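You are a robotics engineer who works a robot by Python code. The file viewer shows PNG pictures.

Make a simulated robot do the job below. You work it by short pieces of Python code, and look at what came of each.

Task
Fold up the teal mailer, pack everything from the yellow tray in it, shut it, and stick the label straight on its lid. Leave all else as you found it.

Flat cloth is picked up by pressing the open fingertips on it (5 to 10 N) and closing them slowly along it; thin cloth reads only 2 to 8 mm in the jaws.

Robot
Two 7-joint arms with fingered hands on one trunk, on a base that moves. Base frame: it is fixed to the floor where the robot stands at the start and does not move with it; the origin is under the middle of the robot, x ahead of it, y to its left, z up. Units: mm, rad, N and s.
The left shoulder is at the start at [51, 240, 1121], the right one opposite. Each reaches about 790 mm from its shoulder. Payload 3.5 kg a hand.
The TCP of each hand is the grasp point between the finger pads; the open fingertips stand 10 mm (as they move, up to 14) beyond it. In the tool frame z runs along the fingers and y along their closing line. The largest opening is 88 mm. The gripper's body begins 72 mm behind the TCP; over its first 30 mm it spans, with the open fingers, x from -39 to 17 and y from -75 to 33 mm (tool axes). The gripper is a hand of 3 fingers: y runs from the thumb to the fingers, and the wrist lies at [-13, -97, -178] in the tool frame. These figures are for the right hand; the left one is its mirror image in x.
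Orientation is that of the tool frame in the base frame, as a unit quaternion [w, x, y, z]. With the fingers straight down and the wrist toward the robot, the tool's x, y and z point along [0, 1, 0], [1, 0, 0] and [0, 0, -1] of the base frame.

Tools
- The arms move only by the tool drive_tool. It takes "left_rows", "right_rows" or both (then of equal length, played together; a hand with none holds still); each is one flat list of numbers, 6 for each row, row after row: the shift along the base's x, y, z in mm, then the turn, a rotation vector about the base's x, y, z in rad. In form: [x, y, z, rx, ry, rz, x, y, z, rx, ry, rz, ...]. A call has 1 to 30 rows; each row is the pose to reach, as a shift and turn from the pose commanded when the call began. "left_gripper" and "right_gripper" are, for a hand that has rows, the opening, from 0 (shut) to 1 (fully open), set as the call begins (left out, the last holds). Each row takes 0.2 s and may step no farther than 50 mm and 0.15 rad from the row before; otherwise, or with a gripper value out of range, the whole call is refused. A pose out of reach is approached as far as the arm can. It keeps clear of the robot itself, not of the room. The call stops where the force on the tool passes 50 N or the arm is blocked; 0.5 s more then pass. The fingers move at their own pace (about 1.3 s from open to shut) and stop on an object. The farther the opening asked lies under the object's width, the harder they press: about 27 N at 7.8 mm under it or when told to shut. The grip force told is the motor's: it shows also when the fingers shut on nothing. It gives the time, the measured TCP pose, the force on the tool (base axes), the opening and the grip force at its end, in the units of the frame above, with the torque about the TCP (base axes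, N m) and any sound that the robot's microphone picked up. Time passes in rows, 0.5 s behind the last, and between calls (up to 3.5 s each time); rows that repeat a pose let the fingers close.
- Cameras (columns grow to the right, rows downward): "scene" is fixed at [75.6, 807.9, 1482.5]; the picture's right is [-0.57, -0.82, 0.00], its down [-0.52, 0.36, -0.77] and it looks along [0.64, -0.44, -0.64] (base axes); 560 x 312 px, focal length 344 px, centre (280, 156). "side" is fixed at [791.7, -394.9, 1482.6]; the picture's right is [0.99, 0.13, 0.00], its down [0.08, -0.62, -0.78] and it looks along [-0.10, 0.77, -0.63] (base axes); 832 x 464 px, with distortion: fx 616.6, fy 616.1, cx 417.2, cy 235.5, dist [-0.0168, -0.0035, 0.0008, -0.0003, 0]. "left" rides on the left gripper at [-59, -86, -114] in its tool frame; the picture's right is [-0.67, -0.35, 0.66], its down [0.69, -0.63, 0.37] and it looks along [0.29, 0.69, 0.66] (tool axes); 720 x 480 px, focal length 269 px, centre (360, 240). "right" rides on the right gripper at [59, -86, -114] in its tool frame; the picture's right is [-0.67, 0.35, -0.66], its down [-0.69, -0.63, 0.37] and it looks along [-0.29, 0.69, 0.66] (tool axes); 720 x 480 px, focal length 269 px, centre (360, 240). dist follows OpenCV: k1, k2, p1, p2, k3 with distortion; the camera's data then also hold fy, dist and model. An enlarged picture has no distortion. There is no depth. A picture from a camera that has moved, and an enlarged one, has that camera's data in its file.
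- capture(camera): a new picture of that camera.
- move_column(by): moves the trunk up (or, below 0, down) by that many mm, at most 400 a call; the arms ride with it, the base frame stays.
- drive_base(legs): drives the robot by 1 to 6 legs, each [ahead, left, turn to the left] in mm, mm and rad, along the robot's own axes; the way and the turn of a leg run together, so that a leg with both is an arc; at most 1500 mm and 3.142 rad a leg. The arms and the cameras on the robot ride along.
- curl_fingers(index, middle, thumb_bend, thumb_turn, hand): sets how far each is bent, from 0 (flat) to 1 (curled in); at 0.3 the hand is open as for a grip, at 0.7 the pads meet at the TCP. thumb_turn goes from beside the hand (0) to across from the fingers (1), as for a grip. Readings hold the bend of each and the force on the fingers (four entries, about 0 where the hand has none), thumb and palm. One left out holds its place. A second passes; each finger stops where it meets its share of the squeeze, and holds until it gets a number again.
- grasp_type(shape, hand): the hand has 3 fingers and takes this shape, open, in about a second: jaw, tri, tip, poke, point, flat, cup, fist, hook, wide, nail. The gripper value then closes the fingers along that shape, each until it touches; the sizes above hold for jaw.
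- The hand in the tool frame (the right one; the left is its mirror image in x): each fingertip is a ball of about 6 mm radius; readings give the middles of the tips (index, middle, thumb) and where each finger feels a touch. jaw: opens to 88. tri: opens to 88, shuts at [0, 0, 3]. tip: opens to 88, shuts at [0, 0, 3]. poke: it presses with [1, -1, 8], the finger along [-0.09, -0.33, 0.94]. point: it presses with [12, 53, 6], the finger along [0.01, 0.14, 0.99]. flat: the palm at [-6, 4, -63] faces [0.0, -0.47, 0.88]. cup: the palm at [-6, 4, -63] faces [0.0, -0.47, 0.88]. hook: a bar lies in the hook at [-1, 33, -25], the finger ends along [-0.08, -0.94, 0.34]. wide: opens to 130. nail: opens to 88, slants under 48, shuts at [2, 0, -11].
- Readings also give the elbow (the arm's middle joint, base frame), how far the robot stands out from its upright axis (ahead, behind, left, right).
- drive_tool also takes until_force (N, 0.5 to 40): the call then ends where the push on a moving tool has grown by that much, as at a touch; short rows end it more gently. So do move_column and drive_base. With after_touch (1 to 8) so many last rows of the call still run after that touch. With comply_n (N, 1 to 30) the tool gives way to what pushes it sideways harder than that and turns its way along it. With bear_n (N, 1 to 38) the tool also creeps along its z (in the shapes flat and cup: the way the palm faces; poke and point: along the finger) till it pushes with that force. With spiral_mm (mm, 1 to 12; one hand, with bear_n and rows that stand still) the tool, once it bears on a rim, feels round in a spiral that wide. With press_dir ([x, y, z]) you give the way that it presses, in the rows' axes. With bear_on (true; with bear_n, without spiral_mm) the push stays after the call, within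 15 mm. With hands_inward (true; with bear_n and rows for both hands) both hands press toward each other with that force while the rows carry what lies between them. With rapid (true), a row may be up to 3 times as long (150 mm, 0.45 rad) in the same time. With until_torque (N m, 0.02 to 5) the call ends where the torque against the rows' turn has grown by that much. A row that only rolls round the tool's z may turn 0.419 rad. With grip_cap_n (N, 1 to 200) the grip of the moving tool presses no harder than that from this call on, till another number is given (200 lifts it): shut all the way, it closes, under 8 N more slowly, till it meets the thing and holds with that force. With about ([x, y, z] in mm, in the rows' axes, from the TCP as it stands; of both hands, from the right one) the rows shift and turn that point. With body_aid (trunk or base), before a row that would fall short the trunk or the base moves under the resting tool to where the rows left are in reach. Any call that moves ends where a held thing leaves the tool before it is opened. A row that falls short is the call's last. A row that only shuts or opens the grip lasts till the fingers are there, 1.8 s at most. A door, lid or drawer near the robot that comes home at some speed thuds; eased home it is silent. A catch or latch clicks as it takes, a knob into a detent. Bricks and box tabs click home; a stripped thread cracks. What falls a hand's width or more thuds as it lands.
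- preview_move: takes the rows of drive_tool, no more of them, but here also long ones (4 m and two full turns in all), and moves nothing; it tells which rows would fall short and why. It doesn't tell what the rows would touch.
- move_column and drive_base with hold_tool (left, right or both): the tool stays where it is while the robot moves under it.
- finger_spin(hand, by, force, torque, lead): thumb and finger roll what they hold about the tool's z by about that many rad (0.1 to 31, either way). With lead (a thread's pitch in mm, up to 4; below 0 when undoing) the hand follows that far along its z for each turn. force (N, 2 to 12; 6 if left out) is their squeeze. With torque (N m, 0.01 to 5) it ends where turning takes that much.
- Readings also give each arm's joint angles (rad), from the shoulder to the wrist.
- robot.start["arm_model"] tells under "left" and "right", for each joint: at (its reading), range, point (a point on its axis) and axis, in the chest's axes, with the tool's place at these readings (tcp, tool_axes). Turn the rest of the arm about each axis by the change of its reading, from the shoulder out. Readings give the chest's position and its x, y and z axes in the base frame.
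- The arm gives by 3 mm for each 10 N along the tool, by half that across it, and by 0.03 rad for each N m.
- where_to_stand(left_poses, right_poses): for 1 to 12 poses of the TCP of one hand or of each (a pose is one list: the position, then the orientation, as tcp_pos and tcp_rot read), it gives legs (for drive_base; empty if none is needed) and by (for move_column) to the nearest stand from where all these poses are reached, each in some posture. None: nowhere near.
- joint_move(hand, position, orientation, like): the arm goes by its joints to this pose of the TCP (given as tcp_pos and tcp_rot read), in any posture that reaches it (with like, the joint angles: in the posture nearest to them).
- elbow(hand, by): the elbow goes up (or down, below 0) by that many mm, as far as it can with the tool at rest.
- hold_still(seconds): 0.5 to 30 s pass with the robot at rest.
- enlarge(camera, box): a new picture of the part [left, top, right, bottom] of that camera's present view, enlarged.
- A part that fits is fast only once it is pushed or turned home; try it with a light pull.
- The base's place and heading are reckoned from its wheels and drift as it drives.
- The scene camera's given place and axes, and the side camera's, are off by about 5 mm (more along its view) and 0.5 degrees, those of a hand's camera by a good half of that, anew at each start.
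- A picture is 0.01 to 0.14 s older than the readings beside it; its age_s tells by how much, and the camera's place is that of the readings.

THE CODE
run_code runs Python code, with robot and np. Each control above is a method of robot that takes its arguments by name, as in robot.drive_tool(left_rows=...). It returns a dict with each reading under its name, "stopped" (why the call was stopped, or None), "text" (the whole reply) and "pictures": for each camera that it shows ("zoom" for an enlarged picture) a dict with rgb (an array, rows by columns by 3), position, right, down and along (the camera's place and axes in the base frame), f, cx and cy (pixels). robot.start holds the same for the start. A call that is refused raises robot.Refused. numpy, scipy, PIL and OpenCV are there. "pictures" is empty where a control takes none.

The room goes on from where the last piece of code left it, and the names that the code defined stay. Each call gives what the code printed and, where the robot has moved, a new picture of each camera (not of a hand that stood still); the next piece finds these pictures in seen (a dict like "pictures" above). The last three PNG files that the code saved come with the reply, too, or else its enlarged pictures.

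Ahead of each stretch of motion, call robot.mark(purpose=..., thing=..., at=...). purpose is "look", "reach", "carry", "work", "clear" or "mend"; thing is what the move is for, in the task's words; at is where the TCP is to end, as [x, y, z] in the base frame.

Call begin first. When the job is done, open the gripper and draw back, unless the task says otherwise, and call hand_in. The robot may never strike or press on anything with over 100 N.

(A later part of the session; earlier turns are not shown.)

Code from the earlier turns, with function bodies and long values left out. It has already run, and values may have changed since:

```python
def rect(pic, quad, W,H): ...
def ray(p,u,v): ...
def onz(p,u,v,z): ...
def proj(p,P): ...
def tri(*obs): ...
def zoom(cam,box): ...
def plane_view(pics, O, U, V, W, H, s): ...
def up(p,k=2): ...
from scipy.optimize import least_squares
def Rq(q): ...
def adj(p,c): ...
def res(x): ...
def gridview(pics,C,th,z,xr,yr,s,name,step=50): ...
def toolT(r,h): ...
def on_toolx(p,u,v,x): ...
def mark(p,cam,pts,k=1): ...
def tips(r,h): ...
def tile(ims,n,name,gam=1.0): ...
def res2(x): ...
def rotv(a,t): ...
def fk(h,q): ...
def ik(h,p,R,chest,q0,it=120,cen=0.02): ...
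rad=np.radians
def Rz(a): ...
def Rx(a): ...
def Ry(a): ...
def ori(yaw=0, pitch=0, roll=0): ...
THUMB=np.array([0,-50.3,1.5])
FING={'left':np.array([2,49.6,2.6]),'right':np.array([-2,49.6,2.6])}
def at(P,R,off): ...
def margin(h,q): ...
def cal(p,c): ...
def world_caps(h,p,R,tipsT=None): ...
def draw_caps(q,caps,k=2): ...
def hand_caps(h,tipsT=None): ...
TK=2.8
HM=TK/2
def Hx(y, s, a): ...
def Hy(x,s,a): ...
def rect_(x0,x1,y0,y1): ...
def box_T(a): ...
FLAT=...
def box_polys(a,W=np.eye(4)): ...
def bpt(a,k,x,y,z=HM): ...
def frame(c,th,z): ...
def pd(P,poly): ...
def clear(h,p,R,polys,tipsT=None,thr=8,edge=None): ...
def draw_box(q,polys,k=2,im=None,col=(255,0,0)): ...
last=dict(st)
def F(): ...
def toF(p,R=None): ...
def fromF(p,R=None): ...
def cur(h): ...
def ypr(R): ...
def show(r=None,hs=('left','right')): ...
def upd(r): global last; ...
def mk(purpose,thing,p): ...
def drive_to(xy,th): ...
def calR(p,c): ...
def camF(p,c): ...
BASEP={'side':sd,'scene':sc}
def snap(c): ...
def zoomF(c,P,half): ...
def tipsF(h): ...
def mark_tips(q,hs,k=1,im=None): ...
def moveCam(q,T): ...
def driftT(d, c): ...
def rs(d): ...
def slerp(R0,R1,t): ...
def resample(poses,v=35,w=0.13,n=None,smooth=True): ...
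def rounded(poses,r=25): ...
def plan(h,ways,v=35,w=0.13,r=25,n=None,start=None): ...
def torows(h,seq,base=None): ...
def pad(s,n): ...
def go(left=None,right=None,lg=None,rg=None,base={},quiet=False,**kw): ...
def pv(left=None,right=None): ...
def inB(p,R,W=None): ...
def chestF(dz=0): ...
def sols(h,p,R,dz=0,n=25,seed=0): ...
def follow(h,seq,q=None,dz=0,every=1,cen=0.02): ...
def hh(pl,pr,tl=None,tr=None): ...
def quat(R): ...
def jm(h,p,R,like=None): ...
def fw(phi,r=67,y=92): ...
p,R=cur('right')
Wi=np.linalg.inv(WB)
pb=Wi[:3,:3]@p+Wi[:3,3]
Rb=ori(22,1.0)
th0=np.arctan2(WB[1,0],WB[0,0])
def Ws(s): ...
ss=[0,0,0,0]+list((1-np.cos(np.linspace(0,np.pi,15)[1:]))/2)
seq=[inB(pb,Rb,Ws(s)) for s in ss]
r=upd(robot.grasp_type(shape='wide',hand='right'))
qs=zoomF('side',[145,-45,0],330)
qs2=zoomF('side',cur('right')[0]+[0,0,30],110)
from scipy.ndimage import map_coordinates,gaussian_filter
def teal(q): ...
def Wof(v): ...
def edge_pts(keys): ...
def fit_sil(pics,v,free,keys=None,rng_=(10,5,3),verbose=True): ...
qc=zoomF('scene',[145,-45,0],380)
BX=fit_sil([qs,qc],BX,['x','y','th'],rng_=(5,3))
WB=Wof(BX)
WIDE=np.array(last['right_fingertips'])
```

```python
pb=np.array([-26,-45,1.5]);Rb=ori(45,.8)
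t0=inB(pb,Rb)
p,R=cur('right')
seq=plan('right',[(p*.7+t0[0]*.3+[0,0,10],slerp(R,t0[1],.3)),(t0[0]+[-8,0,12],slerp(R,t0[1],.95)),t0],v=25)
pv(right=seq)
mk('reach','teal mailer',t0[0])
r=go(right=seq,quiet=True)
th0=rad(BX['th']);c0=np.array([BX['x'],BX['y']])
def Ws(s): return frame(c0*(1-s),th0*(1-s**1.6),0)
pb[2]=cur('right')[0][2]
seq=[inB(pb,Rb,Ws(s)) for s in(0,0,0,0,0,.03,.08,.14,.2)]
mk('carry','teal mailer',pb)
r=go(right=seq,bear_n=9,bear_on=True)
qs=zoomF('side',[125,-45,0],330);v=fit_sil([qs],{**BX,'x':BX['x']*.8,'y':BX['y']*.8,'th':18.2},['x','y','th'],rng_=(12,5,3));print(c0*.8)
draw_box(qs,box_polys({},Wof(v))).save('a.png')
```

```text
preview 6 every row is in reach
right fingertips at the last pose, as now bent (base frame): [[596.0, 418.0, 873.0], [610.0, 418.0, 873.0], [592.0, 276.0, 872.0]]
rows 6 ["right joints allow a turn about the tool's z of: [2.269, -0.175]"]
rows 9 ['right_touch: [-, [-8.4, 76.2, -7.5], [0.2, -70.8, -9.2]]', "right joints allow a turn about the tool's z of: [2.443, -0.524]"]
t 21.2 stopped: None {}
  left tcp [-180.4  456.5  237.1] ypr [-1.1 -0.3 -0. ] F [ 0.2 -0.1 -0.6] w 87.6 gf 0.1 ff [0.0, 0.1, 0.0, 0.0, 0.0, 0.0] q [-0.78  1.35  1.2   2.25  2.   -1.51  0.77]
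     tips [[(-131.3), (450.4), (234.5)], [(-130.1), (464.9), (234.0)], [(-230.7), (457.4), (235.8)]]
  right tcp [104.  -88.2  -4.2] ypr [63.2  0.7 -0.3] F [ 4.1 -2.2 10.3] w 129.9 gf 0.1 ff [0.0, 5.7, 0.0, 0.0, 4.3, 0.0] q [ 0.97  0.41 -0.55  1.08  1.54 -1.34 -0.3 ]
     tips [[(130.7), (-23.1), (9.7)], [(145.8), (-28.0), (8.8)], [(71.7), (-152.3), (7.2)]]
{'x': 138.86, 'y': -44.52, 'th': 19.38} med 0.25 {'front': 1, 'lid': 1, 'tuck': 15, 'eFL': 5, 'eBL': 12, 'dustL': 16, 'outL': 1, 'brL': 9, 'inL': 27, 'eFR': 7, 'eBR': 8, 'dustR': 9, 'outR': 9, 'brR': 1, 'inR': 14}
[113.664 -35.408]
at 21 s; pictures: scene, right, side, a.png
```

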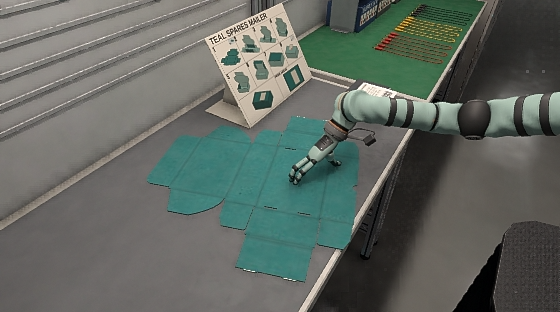

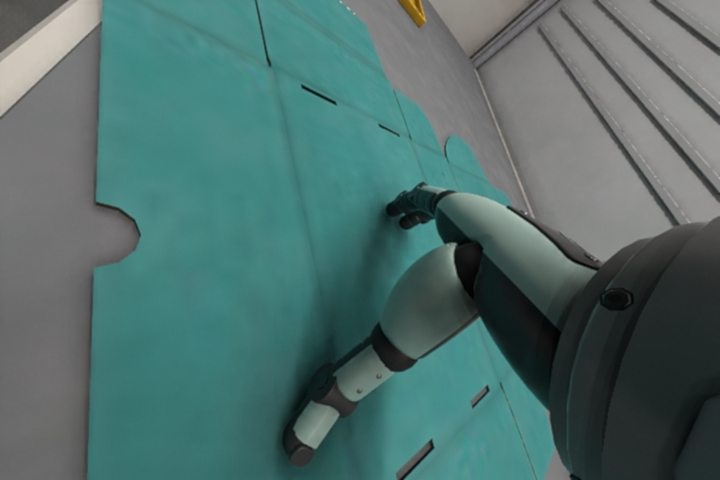

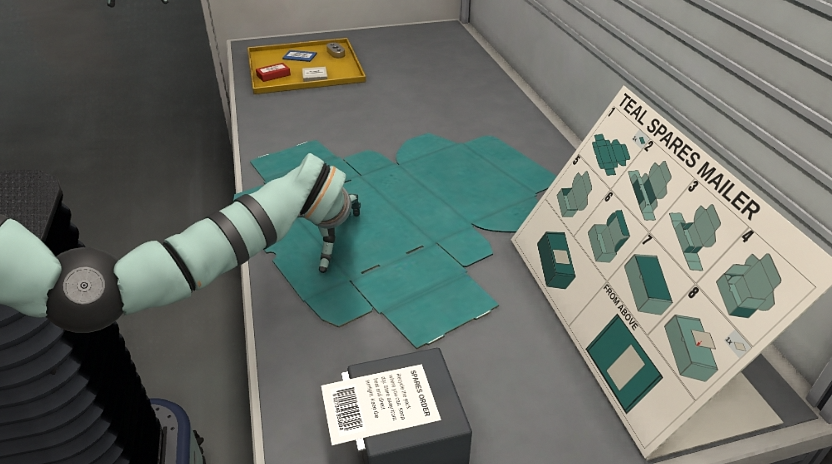

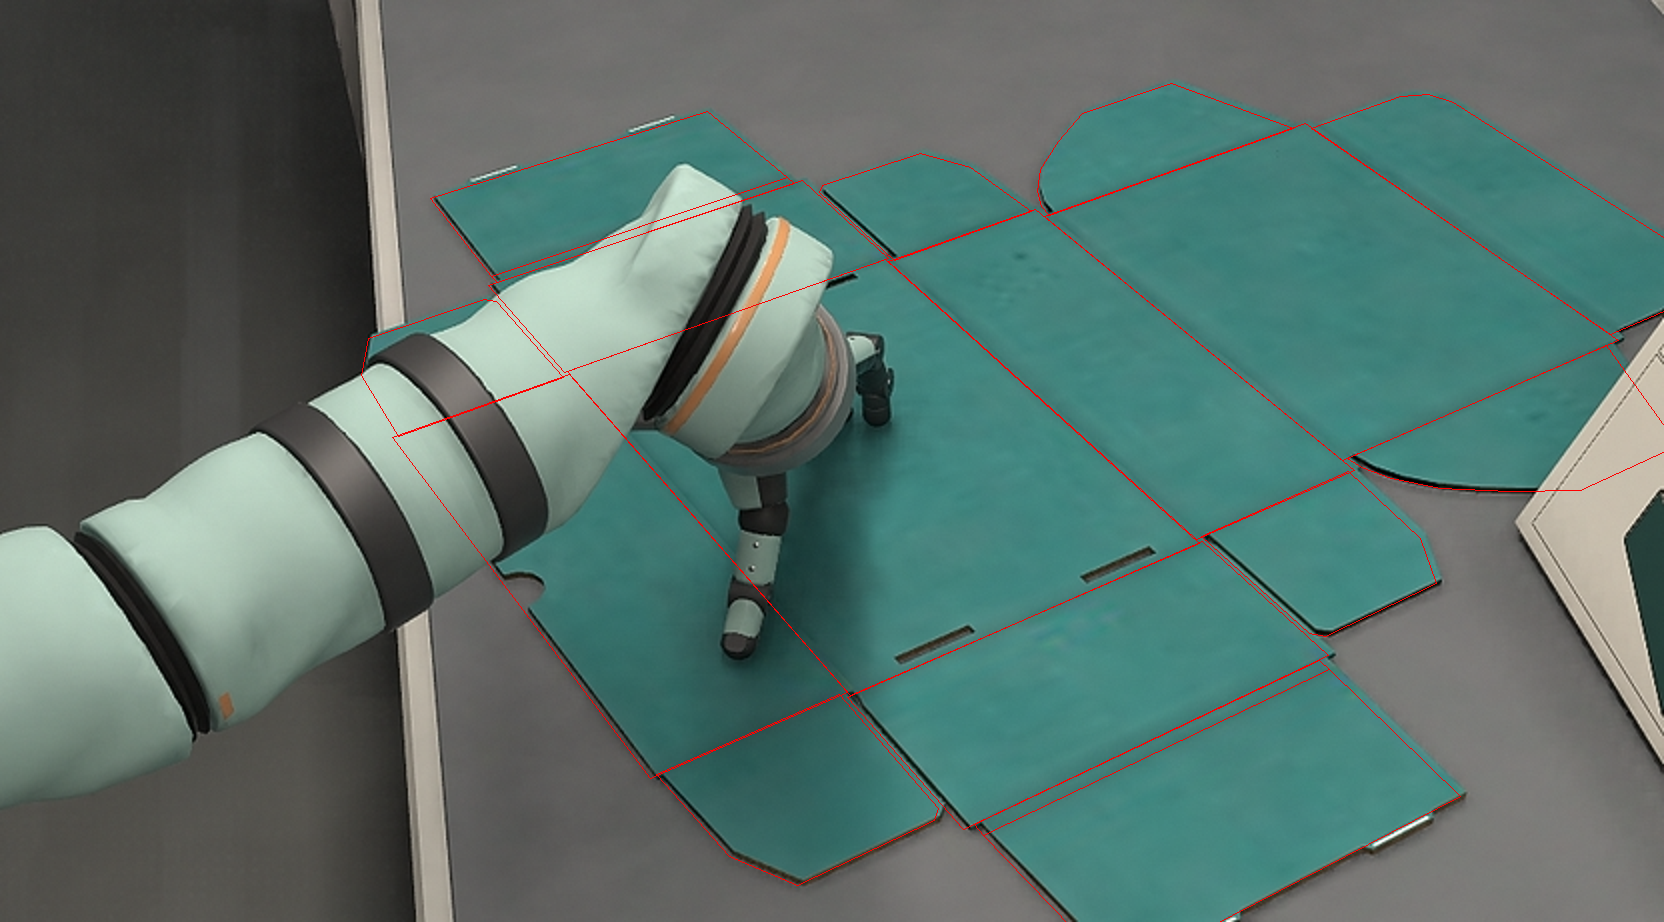

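```python
BX=v;WB=Wof(BX);th0=rad(BX['th']);c0=np.array([BX['x'],BX['y']])
print(fk('right',last['right_joint angles'])[2][1],chestF())
WF_R=np.array([-1.5,69.5,-9.6])
def hookR(W,dx=0,dz=0): return inB(*at([79+dx,-220,6.3+dz],ori(0,-3.5),WF_R),W)
def hookL(W,dx=0,dz=0): return inB(*at([79.5+dx,225,6.6+dz],ori(-10,-5),FING['left']),W)
p,R=cur('right')
a,b=hookR(WB,7,25),hookR(WB,6,2)
seqR=plan('right',[(p+[5,-5,22],R),a,b],v=35,r=15)
a2,b2=hookL(WB,7,35),hookL(WB,6,2)
seqL=plan('left',[a2,b2],v=45,r=30)
n=max(len(seqR),len(seqL));seqR=plan('right',[(p+[5,-5,22],R),a,b],n=n,r=15);seqL=plan('left',[a2,b2],n=n,r=30)
print(b[0],b2[0]);pv(left=seqL,right=seqR)
follow('right',seqR,every=3);follow('left',seqL,every=3)
```

```text
[  53.8286 -239.9295    8.6806] (array([-492.0903,    7.0969,  325.0721]), array([[ 0.9947,  0.0142,  0.1018],
       [-0.0142,  0.9999, -0.0004],
       [-0.1018, -0.001 ,  0.9948]]))
[ 225.5564 -245.6475    2.9608] [ 96.6522 186.1133  15.513 ]
preview 11 right hand would fall short: row 10, 11 (row 10: the arm is stretched; short by 16.0 mm and 0.07 rad; the last pose is in reach with the trunk moved by -100.0 mm; with body_aid the robot looks for a place from which the rows are in reach)
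left fingertips at the last pose, as now bent (base frame): [[498.0, 613.0, 870.0], [492.0, 626.0, 869.0], [412.0, 565.0, 880.0]]
right fingertips at the last pose, as now bent (base frame): [[787.0, 295.0, 867.0], [799.0, 286.0, 866.0], [686.0, 198.0, 876.0]]
   0 [ 1.    0.42 -0.53  1.06  1.55 -1.38 -0.28] m 0.82 err 0 elb [-189. -300.  175.]
   3 [ 1.05  0.44 -0.47  0.92  1.45 -1.33 -0.18] m 0.84 err 0 elb [-181. -302.  190.]
   6 [ 1.14  0.42 -0.41  0.68  1.32 -1.24 -0.13] m 0.64 err 0 elb [-166. -291.  215.]
   9 [ 1.41  0.34 -0.43  0.05  1.29 -0.98 -0.29] m 0.02 err 13 elb [-139. -242.  284.]
   10 [ 1.37  0.33 -0.53  0.05  1.36 -0.94 -0.3 ] m 0.02 err 20 elb [-142. -240.  271.]
   0 [-0.44  1.37  0.88  2.27  1.9  -1.63  0.95] m 0.24 err 0 elb [-497.  543.  294.]
   3 [ 0.39  1.7  -0.27  2.25  1.56 -1.3   1.33] m 0.26 err 0 elb [-388.  539.  365.]
   6 [ 0.92  1.25 -0.81  2.03  1.38 -1.58  1.57] m 0.49 err 0 elb [-269.  492.  285.]
   9 [ 1.12  0.87 -1.03  1.6   1.25 -1.54  1.6 ] m 0.92 err 0 elb [-190.  404.  252.]
   10 [ 1.08  0.79 -1.04  1.5   1.16 -1.47  1.57] m 1.02 err 0 elb [-188.  387.  229.]
at 21 s; pictures: scene, side
```

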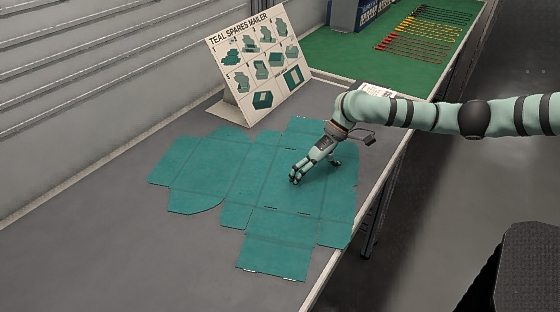

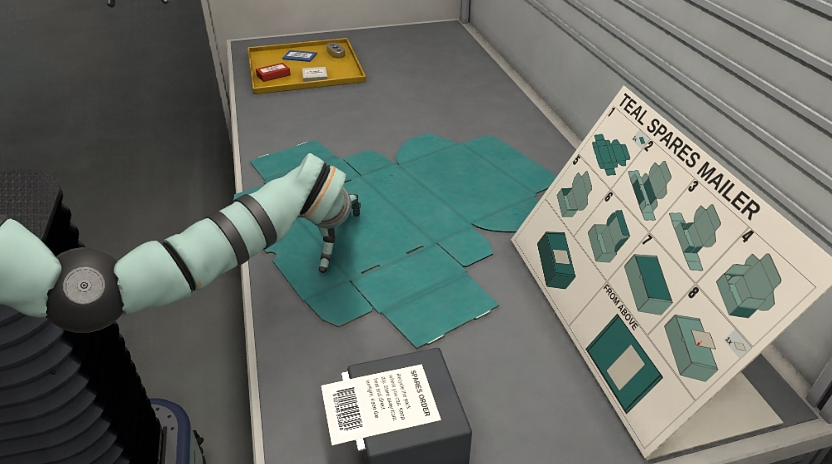

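```python
def hookR(W,dx=0,dz=0,yw=-16): return inB(*at([80+dx,-209,6.3+dz],ori(yw,-1.2),WF_R),W)
p,R=cur('right')
a,b=hookR(WB,4,22),hookR(WB,4,0)
seqR=plan('right',[(p+[5,-5,22],R),a,b],n=11,r=15)
pv(right=seqR);follow('right',seqR,every=3)
print(clear('right',*b,box_polys({},WB),WIDE,edge=-50))
```

```text
preview 11 every row is in reach
right fingertips at the last pose, as now bent (base frame): [[780.0, 303.0, 865.0], [790.0, 291.0, 864.0], [656.0, 237.0, 868.0]]
   0 [ 1.    0.43 -0.53  1.07  1.54 -1.37 -0.26] m 0.83 err 0 elb [-189. -302.  176.]
   3 [ 1.02  0.46 -0.53  1.02  1.37 -1.26 -0.01] m 0.86 err 0 elb [-186. -309.  184.]
   6 [ 1.07  0.46 -0.55  0.9   1.2  -1.18  0.24] m 0.86 err 0 elb [-178. -305.  197.]
   9 [ 1.19  0.42 -0.59  0.64  1.05 -1.09  0.47] m 0.61 err 0 elb [-161. -283.  224.]
   10 [ 1.23  0.37 -0.6   0.46  1.02 -0.98  0.42] m 0.43 err 0 elb [-156. -264.  230.]
{'table:tip0': -0.4, 'table:tip1': 0.7, 'outR:tip0': 1.1, 'outR:ttip': 1.7, 'inR:tip1': 3.0, 'brR:tip0': 4.5, 'table:ttip': 4.5, 'inR:tip0': 4.9, 'eBR:tip0': 5.3, 'brR:tip1': 6.8}
at 21 s; pictures: scene, side
```

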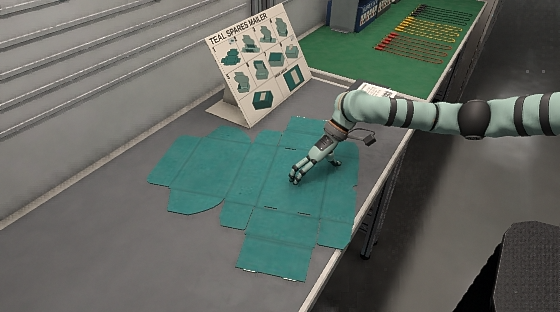

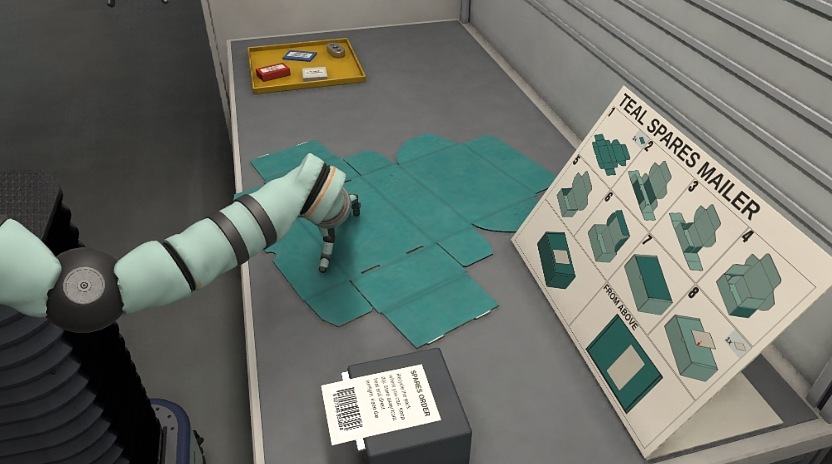

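```python
IDX_R=np.array([5.2,68.9,-9.1])
def hookR(W,d=(0,0,0),pit=-1.5):
    P=W[:3,:3]@(np.array([83.5,-195.5,6.2])+d)+W[:3,3];return at(P,ori(3.5,pit),IDX_R)
def hookL(W,d=(0,0,0)): return inB(*at(np.array([78.5,225,6.8])+d,ori(-3,-5,8),FING['left']),W)
def Ws(s): return frame(c0*[1-s,(1-s)**1.5],th0*(1-s**2.2),0)
for s in np.linspace(0,1,11):
    P=np.vstack([v_ for k,v_ in box_polys({},Ws(s)).items()]);print(round(s,1),np.hypot(np.maximum(375-P[:,0],0),np.maximum(P[:,1]+150,0)).min().round(),end=' | ')
p,R=cur('right')
a,b=hookR(WB,(4,-5,22)),hookR(WB,(4,-5,1.5))
a2,b2=hookL(WB,(8,0,35)),hookL(WB,(5,0,1.5))
seqL=plan('left',[a2,b2],v=42,r=30);seqL=seqL[:-1]+[((seqL[-2][0]*.3+b2[0]*.7),b2[1]),b2]
seqR=plan('right',[(p+[5,-5,22],R),a,b],n=len(seqL),r=15)
print();pv(left=seqL,right=seqR)
print(clear('right',*b,box_polys({},WB),WIDE,edge=-50),clear('left',*b2,box_polys({},WB),edge=-50))
mk('reach','teal mailer',b[0])
r=go(left=seqL,right=seqR)
qa=zoomF('side',tipsF('right')[0],70);qb=zoomF('side',tipsF('left')[0],70)
tile([up(qa,1),up(qb,1)],2,'a.png',.7)
```

```text
0.0 11.0 | 0.1 17.0 | 0.2 21.0 | 0.3 26.0 | 0.4 36.0 | 0.5 34.0 | 0.6 30.0 | 0.7 36.0 | 0.8 53.0 | 0.9 69.0 | 1.0 47.0 | 
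preview 13 every row is in reach
left fingertips at the last pose, as now bent (base frame): [[498.0, 613.0, 869.0], [490.0, 624.0, 870.0], [419.0, 553.0, 879.0]]
right fingertips at the last pose, as now bent (base frame): [[781.0, 306.0, 867.0], [790.0, 294.0, 866.0], [656.0, 240.0, 871.0]]
{'table:tip0': 1.5, 'table:tip1': 2.6, 'outR:tip0': 3.6, 'outR:ttip': 4.3, 'eBR:tip0': 4.4, 'inR:tip1': 5.9, 'table:ttip': 7.1, 'brR:tip0': 7.3, 'brR:tip1': 7.9} {'table:tip0': 1.5, 'table:tip1': 2.8, 'inL:tip0': 3.7, 'inL:tip1': 5.7, 'inL:ttip': 7.8}
rows 13 ['right_touch: [-, [-8.0, 74.8, -5.9], -]', "left joints allow a turn about the tool's z of: [1.92, -1.222]", "right joints allow a turn about the tool's z of: [0.524, -0.175]"]
t 25.6 stopped: None {}
  left tcp [ 96.8 177.9  17.3] ypr [16.6 -4.7  8.1] F [-0.5 -0.1  0. ] w 87.7 gf 0.0 ff [0.1, 0.0, 0.0, 0.0, 0.1, 0.1] q [ 1.    0.6  -0.84  1.45  1.08 -1.88  1.7 ]
     tips [[(144.9), (187.7), (10.2)], [(141.5), (201.9), (11.7)], [(48.8), (163.2), (19.9)]]
  right tcp [ 220.8 -214.    -2.9] ypr [ 3.7 -1.4  0.2] F [-0.1  0.5  1.5] w 129.9 gf 0.1 ff [0.1, 0.5, 0.1, 0.1, 0.0, 0.0] q [ 1.21  0.37 -0.57  0.5   1.   -1.    0.44]
     tips [[(290.9), (-204.2), (8.5)], [(292.6), (-218.3), (6.4)], [(149.6), (-218.9), (11.1)]]
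at 26 s; pictures: scene, right, left, side, a.png
```

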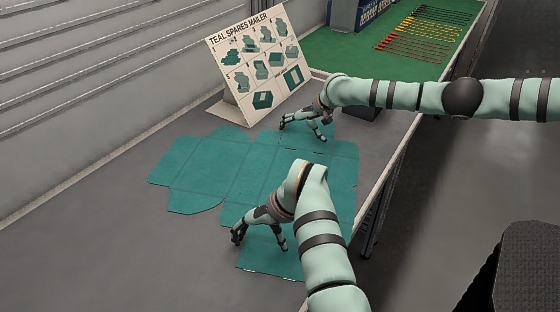

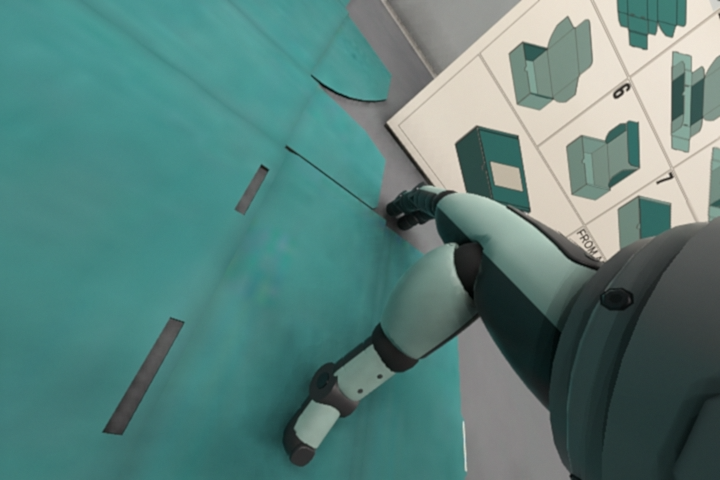

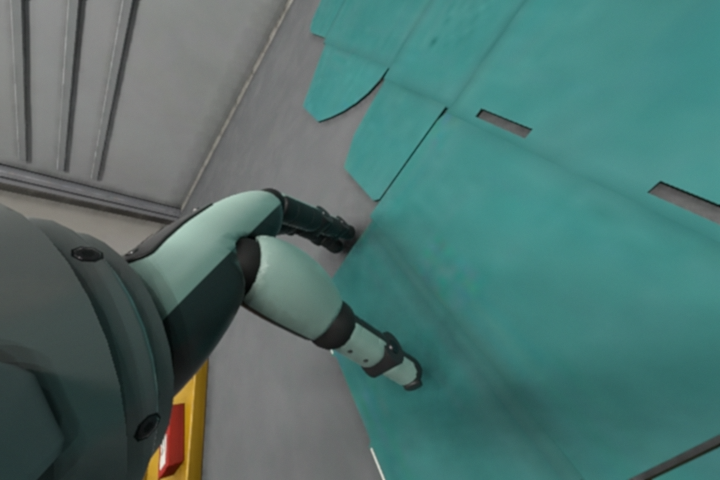

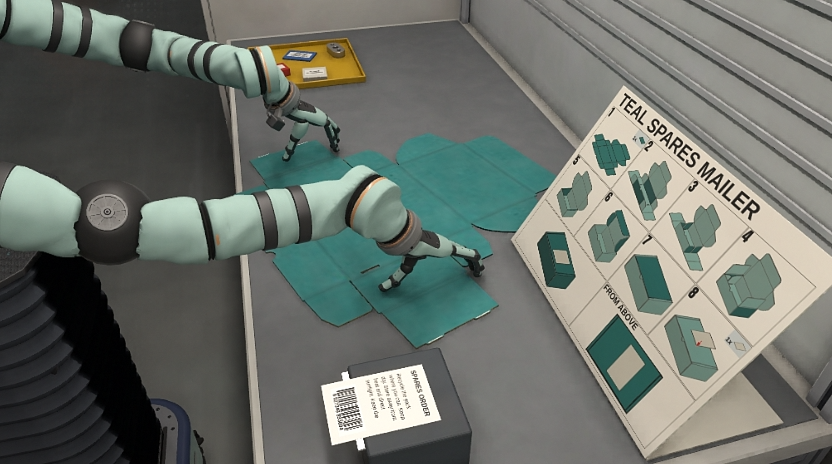

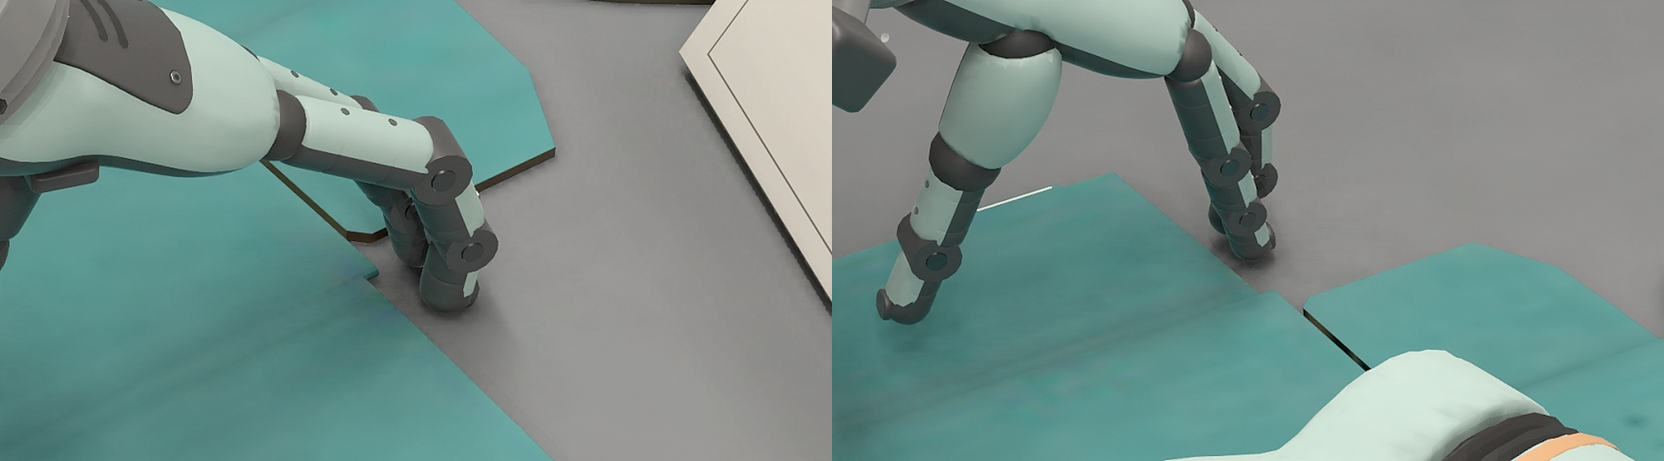

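```python
IDX_R=np.array(last['right_fingertips'][0]);print(last['right_fingertips'])
def hookR(W,d=(0,0,0),pit=-2.0):
    P=W[:3,:3]@(np.array([83.5,-195.5,6.2])+d)+W[:3,3];return at(P,ori(3.5,pit,-8),IDX_R)
ss=list((1-np.cos(np.linspace(0,np.pi,17)[1:]))/2)
sR=[hookR(WB,(4,-5,.5),-1.5),hookR(WB,(3,-4,0)),hookR(WB,(1,-1,0))]+[hookR(Ws(s),pit=-2-s) for s in ss]
sL=[hookL(WB,(5,0,.5)),hookL(WB,(4,0,0)),hookL(WB,(1,0,0))]+[hookL(Ws(s)) for s in ss]
pv(left=sL,right=sR)
mk('carry','teal mailer',sR[-1][0])
r=go(left=sL,right=sR,bear_n=2)
qs=zoomF('side',[90,0,0],380);qc=zoomF('scene',[90,0,0],400)
v=fit_sil([qs,qc],dict(x=0,y=0,th=0),['x','y','th'],rng_=(15,6,3))
draw_box(qs,box_polys({},Wof(v))).save('a.png')
```

```text
[[5.4, 70.3, -13.1], [-8.8, 71.1, -11.1], [-0.2, -71.7, -12.3]]
preview 19 every row is in reach
left fingertips at the last pose, as now bent (base frame): [[424.0, 615.0, 865.0], [420.0, 628.0, 866.0], [330.0, 585.0, 876.0]]
right fingertips at the last pose, as now bent (base frame): [[586.0, 235.0, 865.0], [593.0, 222.0, 865.0], [461.0, 170.0, 873.0]]
rows 19 ['left_touch: [-, [5.8, 52.3, 9.8], -]', 'right_touch: [[5.7, 67.9, -8.4], -, -]', "left joints allow a turn about the tool's z of: [2.967, -1.047]", "right joints allow a turn about the tool's z of: [1.745, -5.061]"]
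t 29.9 stopped: None {}
  left tcp [ 28.9 225.6  13.5] ypr [-3.  -4.9  7.9] F [-0.   0.8  3.6] w 87.9 gf 0.1 ff [0.0, 2.9, 0.0, 0.0, 0.0, 0.0] q [ 0.79  0.88 -0.79  1.84  1.09 -1.68  1.38]
     tips [[(78.7), (219.6), (6.9)], [(79.1), (233.3), (7.8)], [(-21.3), (227.8), (16.2)]]
  right tcp [  10.5 -205.5   -2.2] ypr [ 3.3 -2.9 -7.9] F [-0.4 -0.6  0.2] w 129.3 gf 0.1 ff [1.3, 0.1, 0.1, 0.0, 0.1, 0.0] q [ 0.59  0.64 -0.55  1.87  0.91 -1.8   1.23]
     tips [[(82.0), (-195.9), (5.3)], [(81.9), (-210.1), (8.3)], [(-60.5), (-207.5), (13.6)]]
{'x': -1.94, 'y': -0.91, 'th': -0.11} med 0.34 {'front': 39, 'lid': 6, 'tuck': 104, 'eFL': 11, 'eBL': 37, 'dustL': 63, 'outL': 9, 'inL': 42, 'eFR': 38, 'eBR': 36, 'dustR': 63, 'outR': 6, 'brR': 4, 'inR': 38, 'back': 1, 'brL': 2}
at 30 s; pictures: scene, right, left, side, a.png
```

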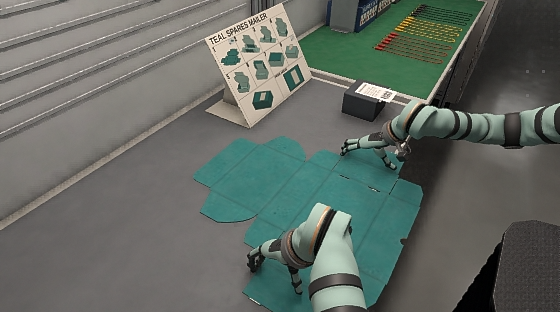

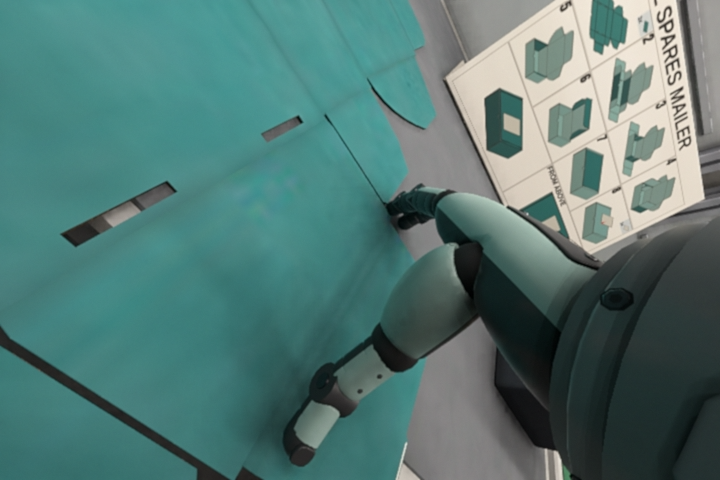

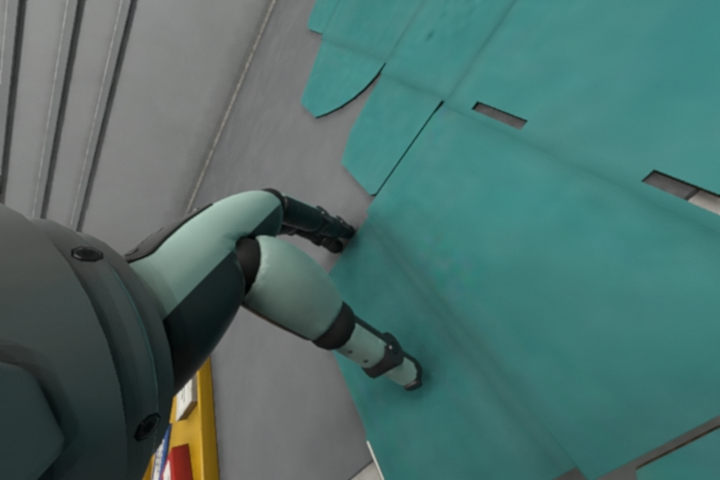

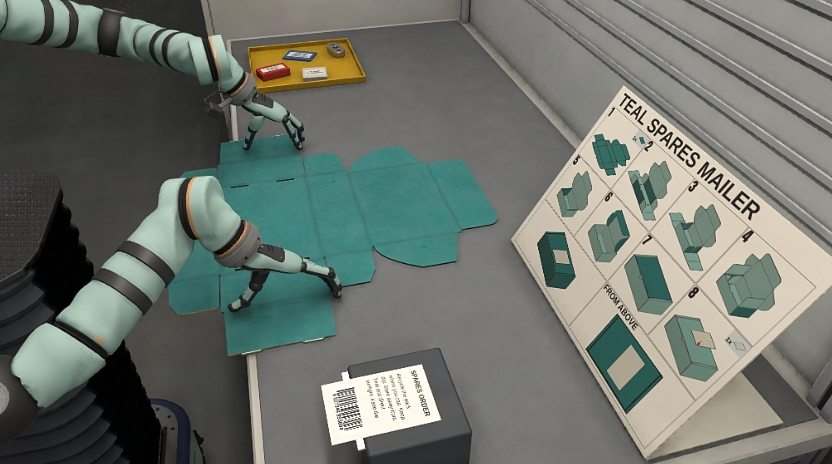

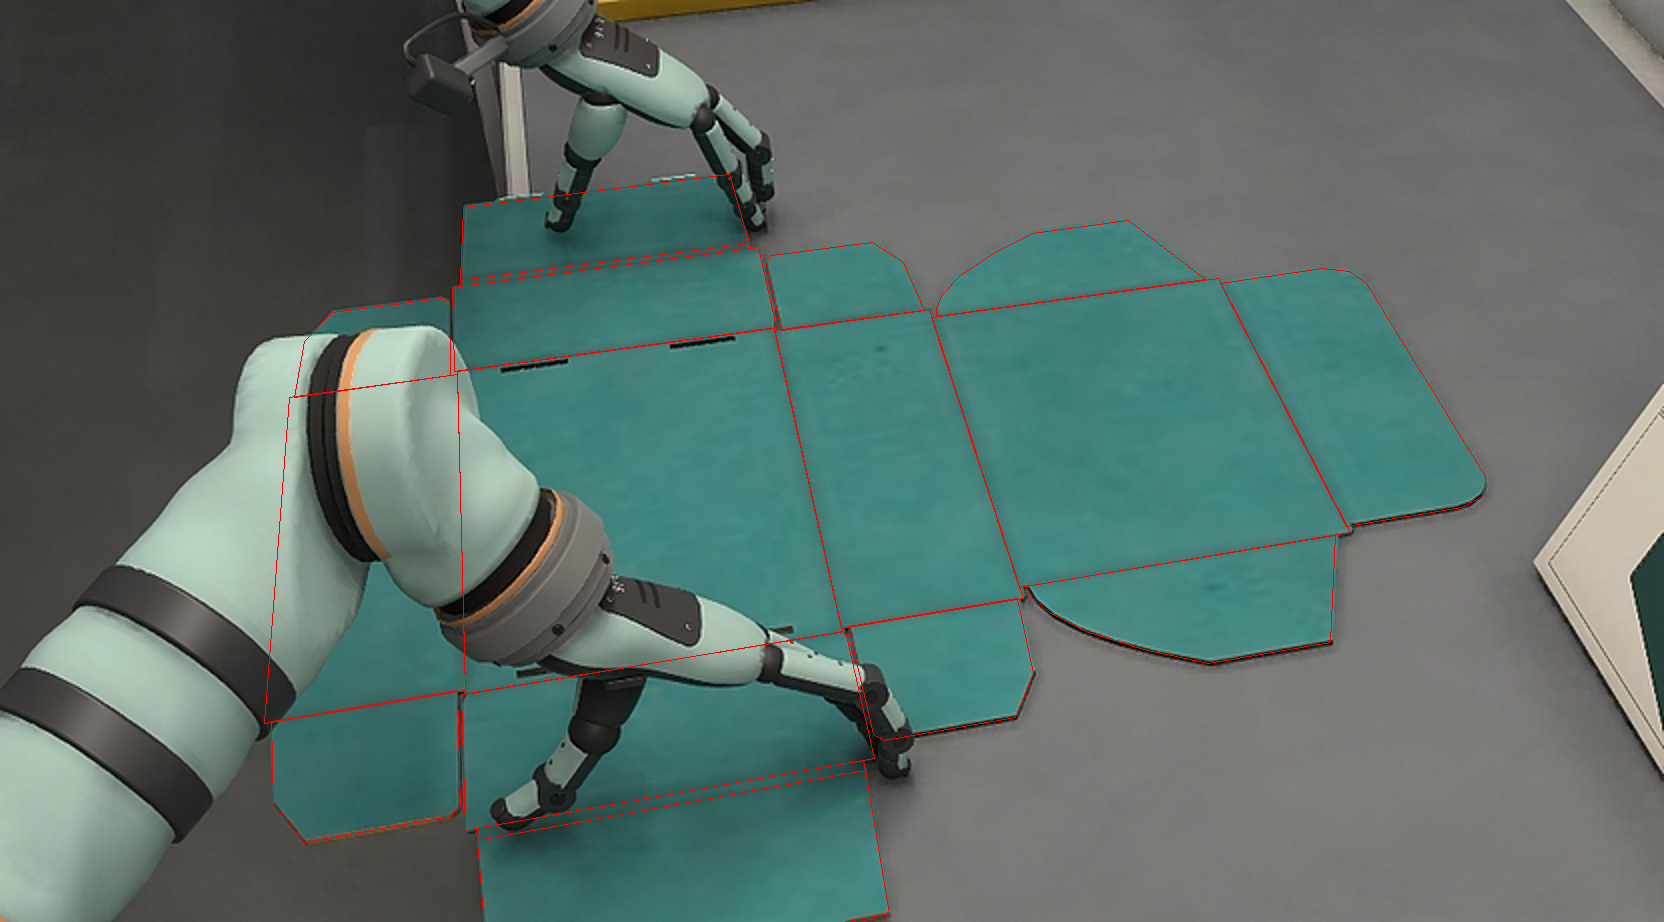

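```python
BX=v;WB=Wof(BX)
WIDE=np.array(last['right_fingertips'])
pA=inB([58,-62,-1.0],ori(24,1.1))
p,R=cur('right');pl,Rl=cur('left')
def fwW(phi,r=67): return inB(*fw(phi,r))
rdy=inB(*at([-172,100,-20],ori(-18,42),THUMB))
wl=[(pl+[-5,0,30],ori(-5,0,4)),at([-165,140,38],ori(-15,28),THUMB),rdy]
seqL=plan('left',wl,v=38,r=35)
seqR=plan('right',[(p+[3,3,22],ori(6,0,-4)),(pA[0]+[0,0,22],pA[1]),pA],n=len(seqL),r=15)
fold=[fwW(a) for a in(-12,0,12,25,38,51,64,77,90,100,108,115)]
pv(left=seqL+fold,right=pad(seqR,len(seqL)+len(fold)))
P=box_polys({},WB)
for a,b in zip(seqL,seqR): print(clear('left',*a,P,edge=-50,thr=10),clear('right',*b,P,WIDE,edge=-50,thr=4),hh(a,b,None,WIDE))
print(min(hh(a,pA,None,WIDE) for a in fold),clear('right',*pA,{'f':box_polys({'front':130},WB)['front']},WIDE,thr=25))
```

```text
preview 20 every row is in reach
left fingertips at the last pose, as now bent (base frame): [[437.0, 437.0, 971.0], [438.0, 451.0, 970.0], [348.0, 446.0, 925.0]]
right fingertips at the last pose, as now bent (base frame): [[559.0, 402.0, 872.0], [569.0, 393.0, 872.0], [464.0, 296.0, 870.0]]
{} {} (254, 'cam', 'cam')
{} {} (236, 'cam', 'cam')
{} {} (220, 'cam', 'cam')
{} {} (212, 'cam', 'cam')
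{} {} (190, 'prox0', 'cam')
{} {} (159, 'mid0', 'cam')
{'front:ttip': 6.0, 'eFL:ttip': 8.3} {} (136, 'mid0', 'cam')
{} {'floor:ttip': -0.1, 'table:ttip': 2.7, 'back:tip0': 3.2} (120, 'tip0', 'cam')
(78, 'tip0', 'cam') {}
at 30 s; pictures: scene, side
```

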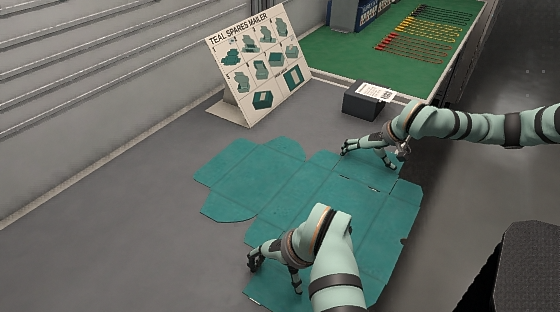

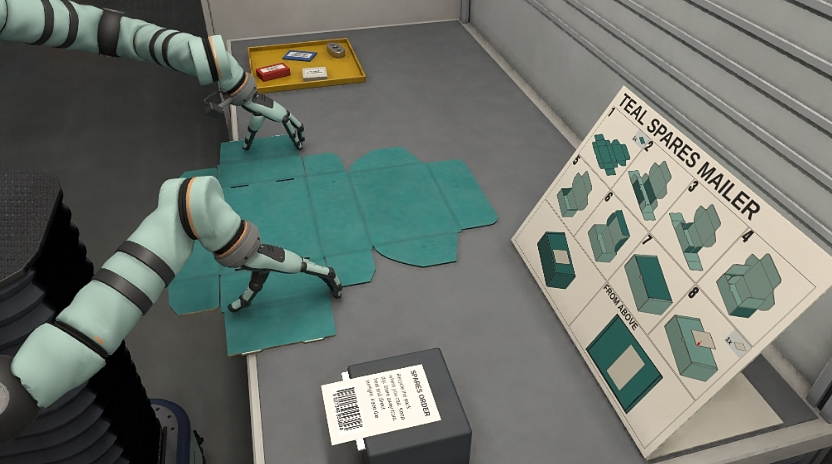

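```python
def fw(phi,r=67,y=80): return at(bpt({'front':phi},'front',-77-r,y,HM-8.0),ori(np.interp(phi,[0,125],[-18,-22]),np.interp(phi,[0,60,125],[42,38,26])),THUMB)
pA=inB([42,-48,-0.5],ori(22,1.6))
rdy=inB(*at([-172,88,-20],ori(-18,42),THUMB))
wl=[(pl+[-5,0,30],ori(-5,0,4)),at([-172,130,42],ori(-15,28),THUMB),rdy]
seqL=plan('left',wl,v=38,r=30)
seqR=plan('right',[(p+[3,3,22],ori(6,0,-4)),(pA[0]+[0,0,22],pA[1]),pA],n=len(seqL),r=15)
fold=[fwW(a) for a in(-12,0,12,25,38,51,64,77,90,100,108,115)]
print(min(hh(a,pA,None,WIDE) for a in fold),clear('right',*pA,{'f':box_polys({'front':130},WB)['front']},WIDE,thr=25))
pv(left=seqL+fold,right=pad(seqR,len(seqL)+len(fold)))
mk('reach','teal mailer: front wall',rdy[0])
r=go(left=seqL,right=seqR,quiet=True)
mk('work','teal mailer: front wall',fold[-1][0])
r=go(right=[cur('right')]*4,bear_n=13,bear_on=True)
```

```text
(53, 'mid0', 'cam') {'f:thumb': 10.3, 'f:thenar': 12.1, 'f:ttip': 17.6, 'f:flange': 24.7}
preview 20 every row is in reach
left fingertips at the last pose, as now bent (base frame): [[443.0, 431.0, 970.0], [443.0, 445.0, 970.0], [353.0, 435.0, 925.0]]
right fingertips at the last pose, as now bent (base frame): [[540.0, 407.0, 873.0], [550.0, 397.0, 873.0], [442.0, 305.0, 870.0]]
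rows 8 ["left joints allow a turn about the tool's z of: [4.014, -0.175]", "right joints allow a turn about the tool's z of: [1.396, -2.094]"]
rows 4 ['left_mean force: [0.02, 0.05, 0.13]', 'right_mean force: [0.26, -0.35, 9.86]', 'right_touch: [-, [-7.8, 75.7, -5.8], [0.0, -70.5, -10.2]]', "right joints allow a turn about the tool's z of: [1.396, -1.92]"]
t 34.2 stopped: None {}
  left tcp [-139.6   75.6   13.5] ypr [-18.1  41.9   0. ] F [ 0.1 -0.1  0.3] w 87.9 gf 0.0 ff [0.0, 0.0, 0.0, 0.0, 0.0, 0.0] q [-0.36  0.19 -0.58  2.29 -0.35 -0.53  0.55]
     tips [[(-104.2), (59.5), (45.8)], [(-99.5), (72.4), (44.9)], [(-174.2), (86.9), (-21.3)]]
  right tcp [ 40.  -48.1  -3.7] ypr [21.9  1.4 -0.3] F [-0.4 -0.6 12.1] w 130.1 gf 0.1 ff [0.0, 4.8, 0.0, 0.0, 8.2, 0.1] q [ 0.77  0.4  -0.69  1.64  0.85 -1.5   0.97]
     tips [[(103.4), (-17.2), (9.3)], [(110.3), (-30.6), (9.7)], [(-26.0), (-75.4), (8.7)]]
at 34 s; pictures: scene, right, left, side
```

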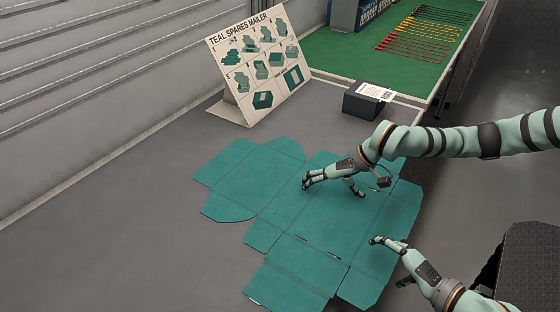

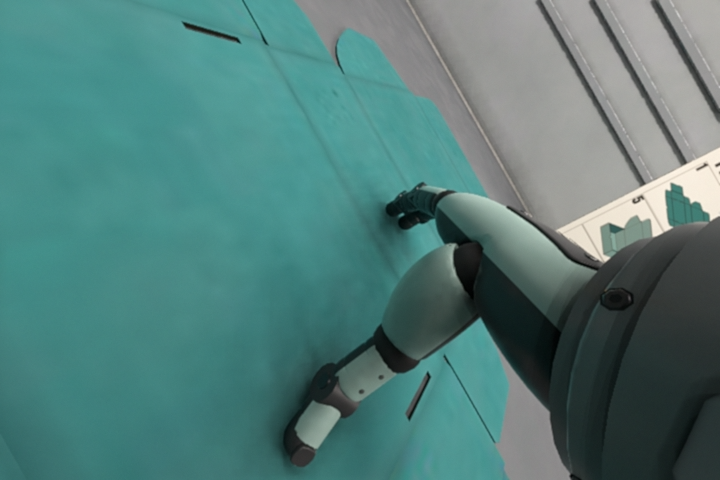

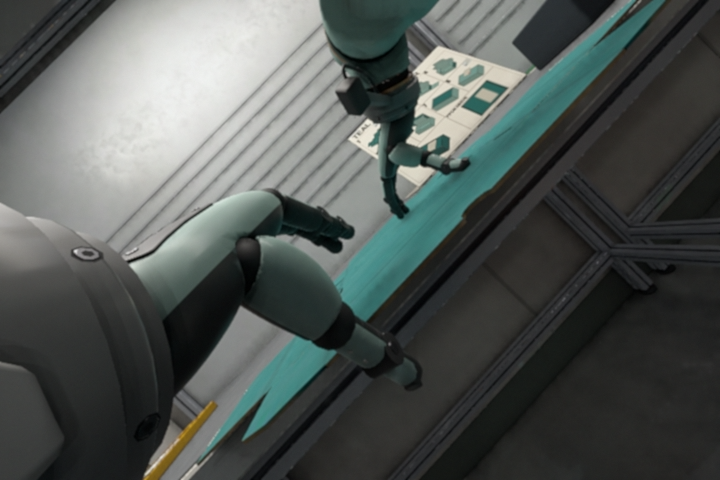

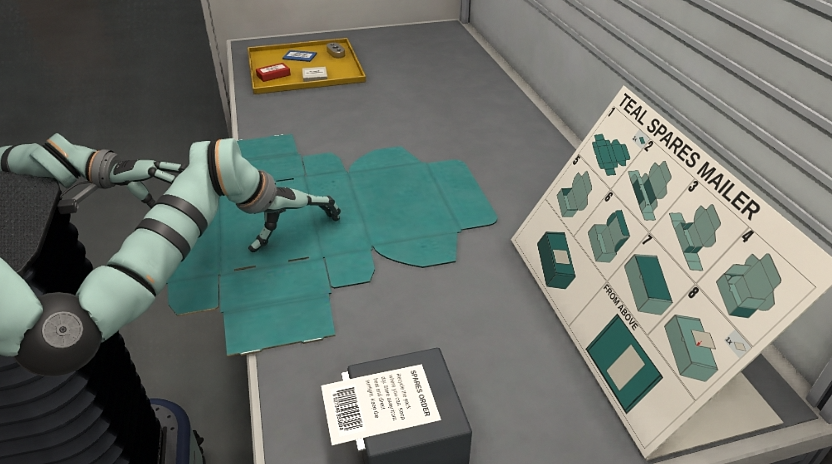

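```python
fold=[inB(*at([-152,82,-18],ori(-18,42),THUMB))]+[fwW(a) for a in(-4,8,21,34,47,60,73,86,98,108,115)]
r=go(left=fold)
def views(v,c=[0,0,40],half=260,cams=('side','scene'),names='abc',draw=True,gam=.8):
    out=[]
    for cam,n in zip(cams,names):
        q=zoomF(cam,c,half) if cam in BASEP else snap(cam);k=3 if cam=='scene' else 2
        im=up(q,k).point(lambda a:int(255*(a/255)**gam))
        if draw: draw_box(q,box_polys(v,Wof(v)),k,im)
        im.save(n+'.png');out.append(q)
    return out
Q=views({**BX,'front':115},[-40,0,40],230)
```

```text
rows 12 ['left_touch: [-, -, [-0.6, -44.9, 3.9]]', 'right_touch: [-, [-7.9, 75.6, -5.5], [0.5, -71.6, -8.9]]', "left joints allow a turn about the tool's z of: [6.109, -0.524]"]
t 37.1 stopped: None {}
  left tcp [-16.9  64.7  92.5] ypr [-21.9  27.5   0. ] F [-2.9  0.   1.1] w 79.8 gf 0.0 ff [0.1, 0.0, 0.0, 0.0, 3.3, 0.0] q [ 0.34  0.23 -0.42  2.21  0.45 -1.43  0.71]
     tips [[(23.6), (43.7), (114.1)], [(29.0), (56.3), (113.1)], [(-54.8), (79.4), (70.4)]]
  right tcp [ 41.2 -47.9  -4.7] ypr [21.4  1.1 -0.3] F [ 3.7  0.8 12.6] w 130.0 gf 0.0 ff [0.0, 4.1, 0.0, 0.0, 8.8, 0.0] q [ 0.77  0.39 -0.69  1.63  0.85 -1.5   0.98]
     tips [[(105.0), (-17.5), (8.0)], [(110.5), (-30.2), (8.7)], [(-24.7), (-73.1), (6.9)]]
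at 39 s; pictures: scene, left, side, a.png, b.png
```

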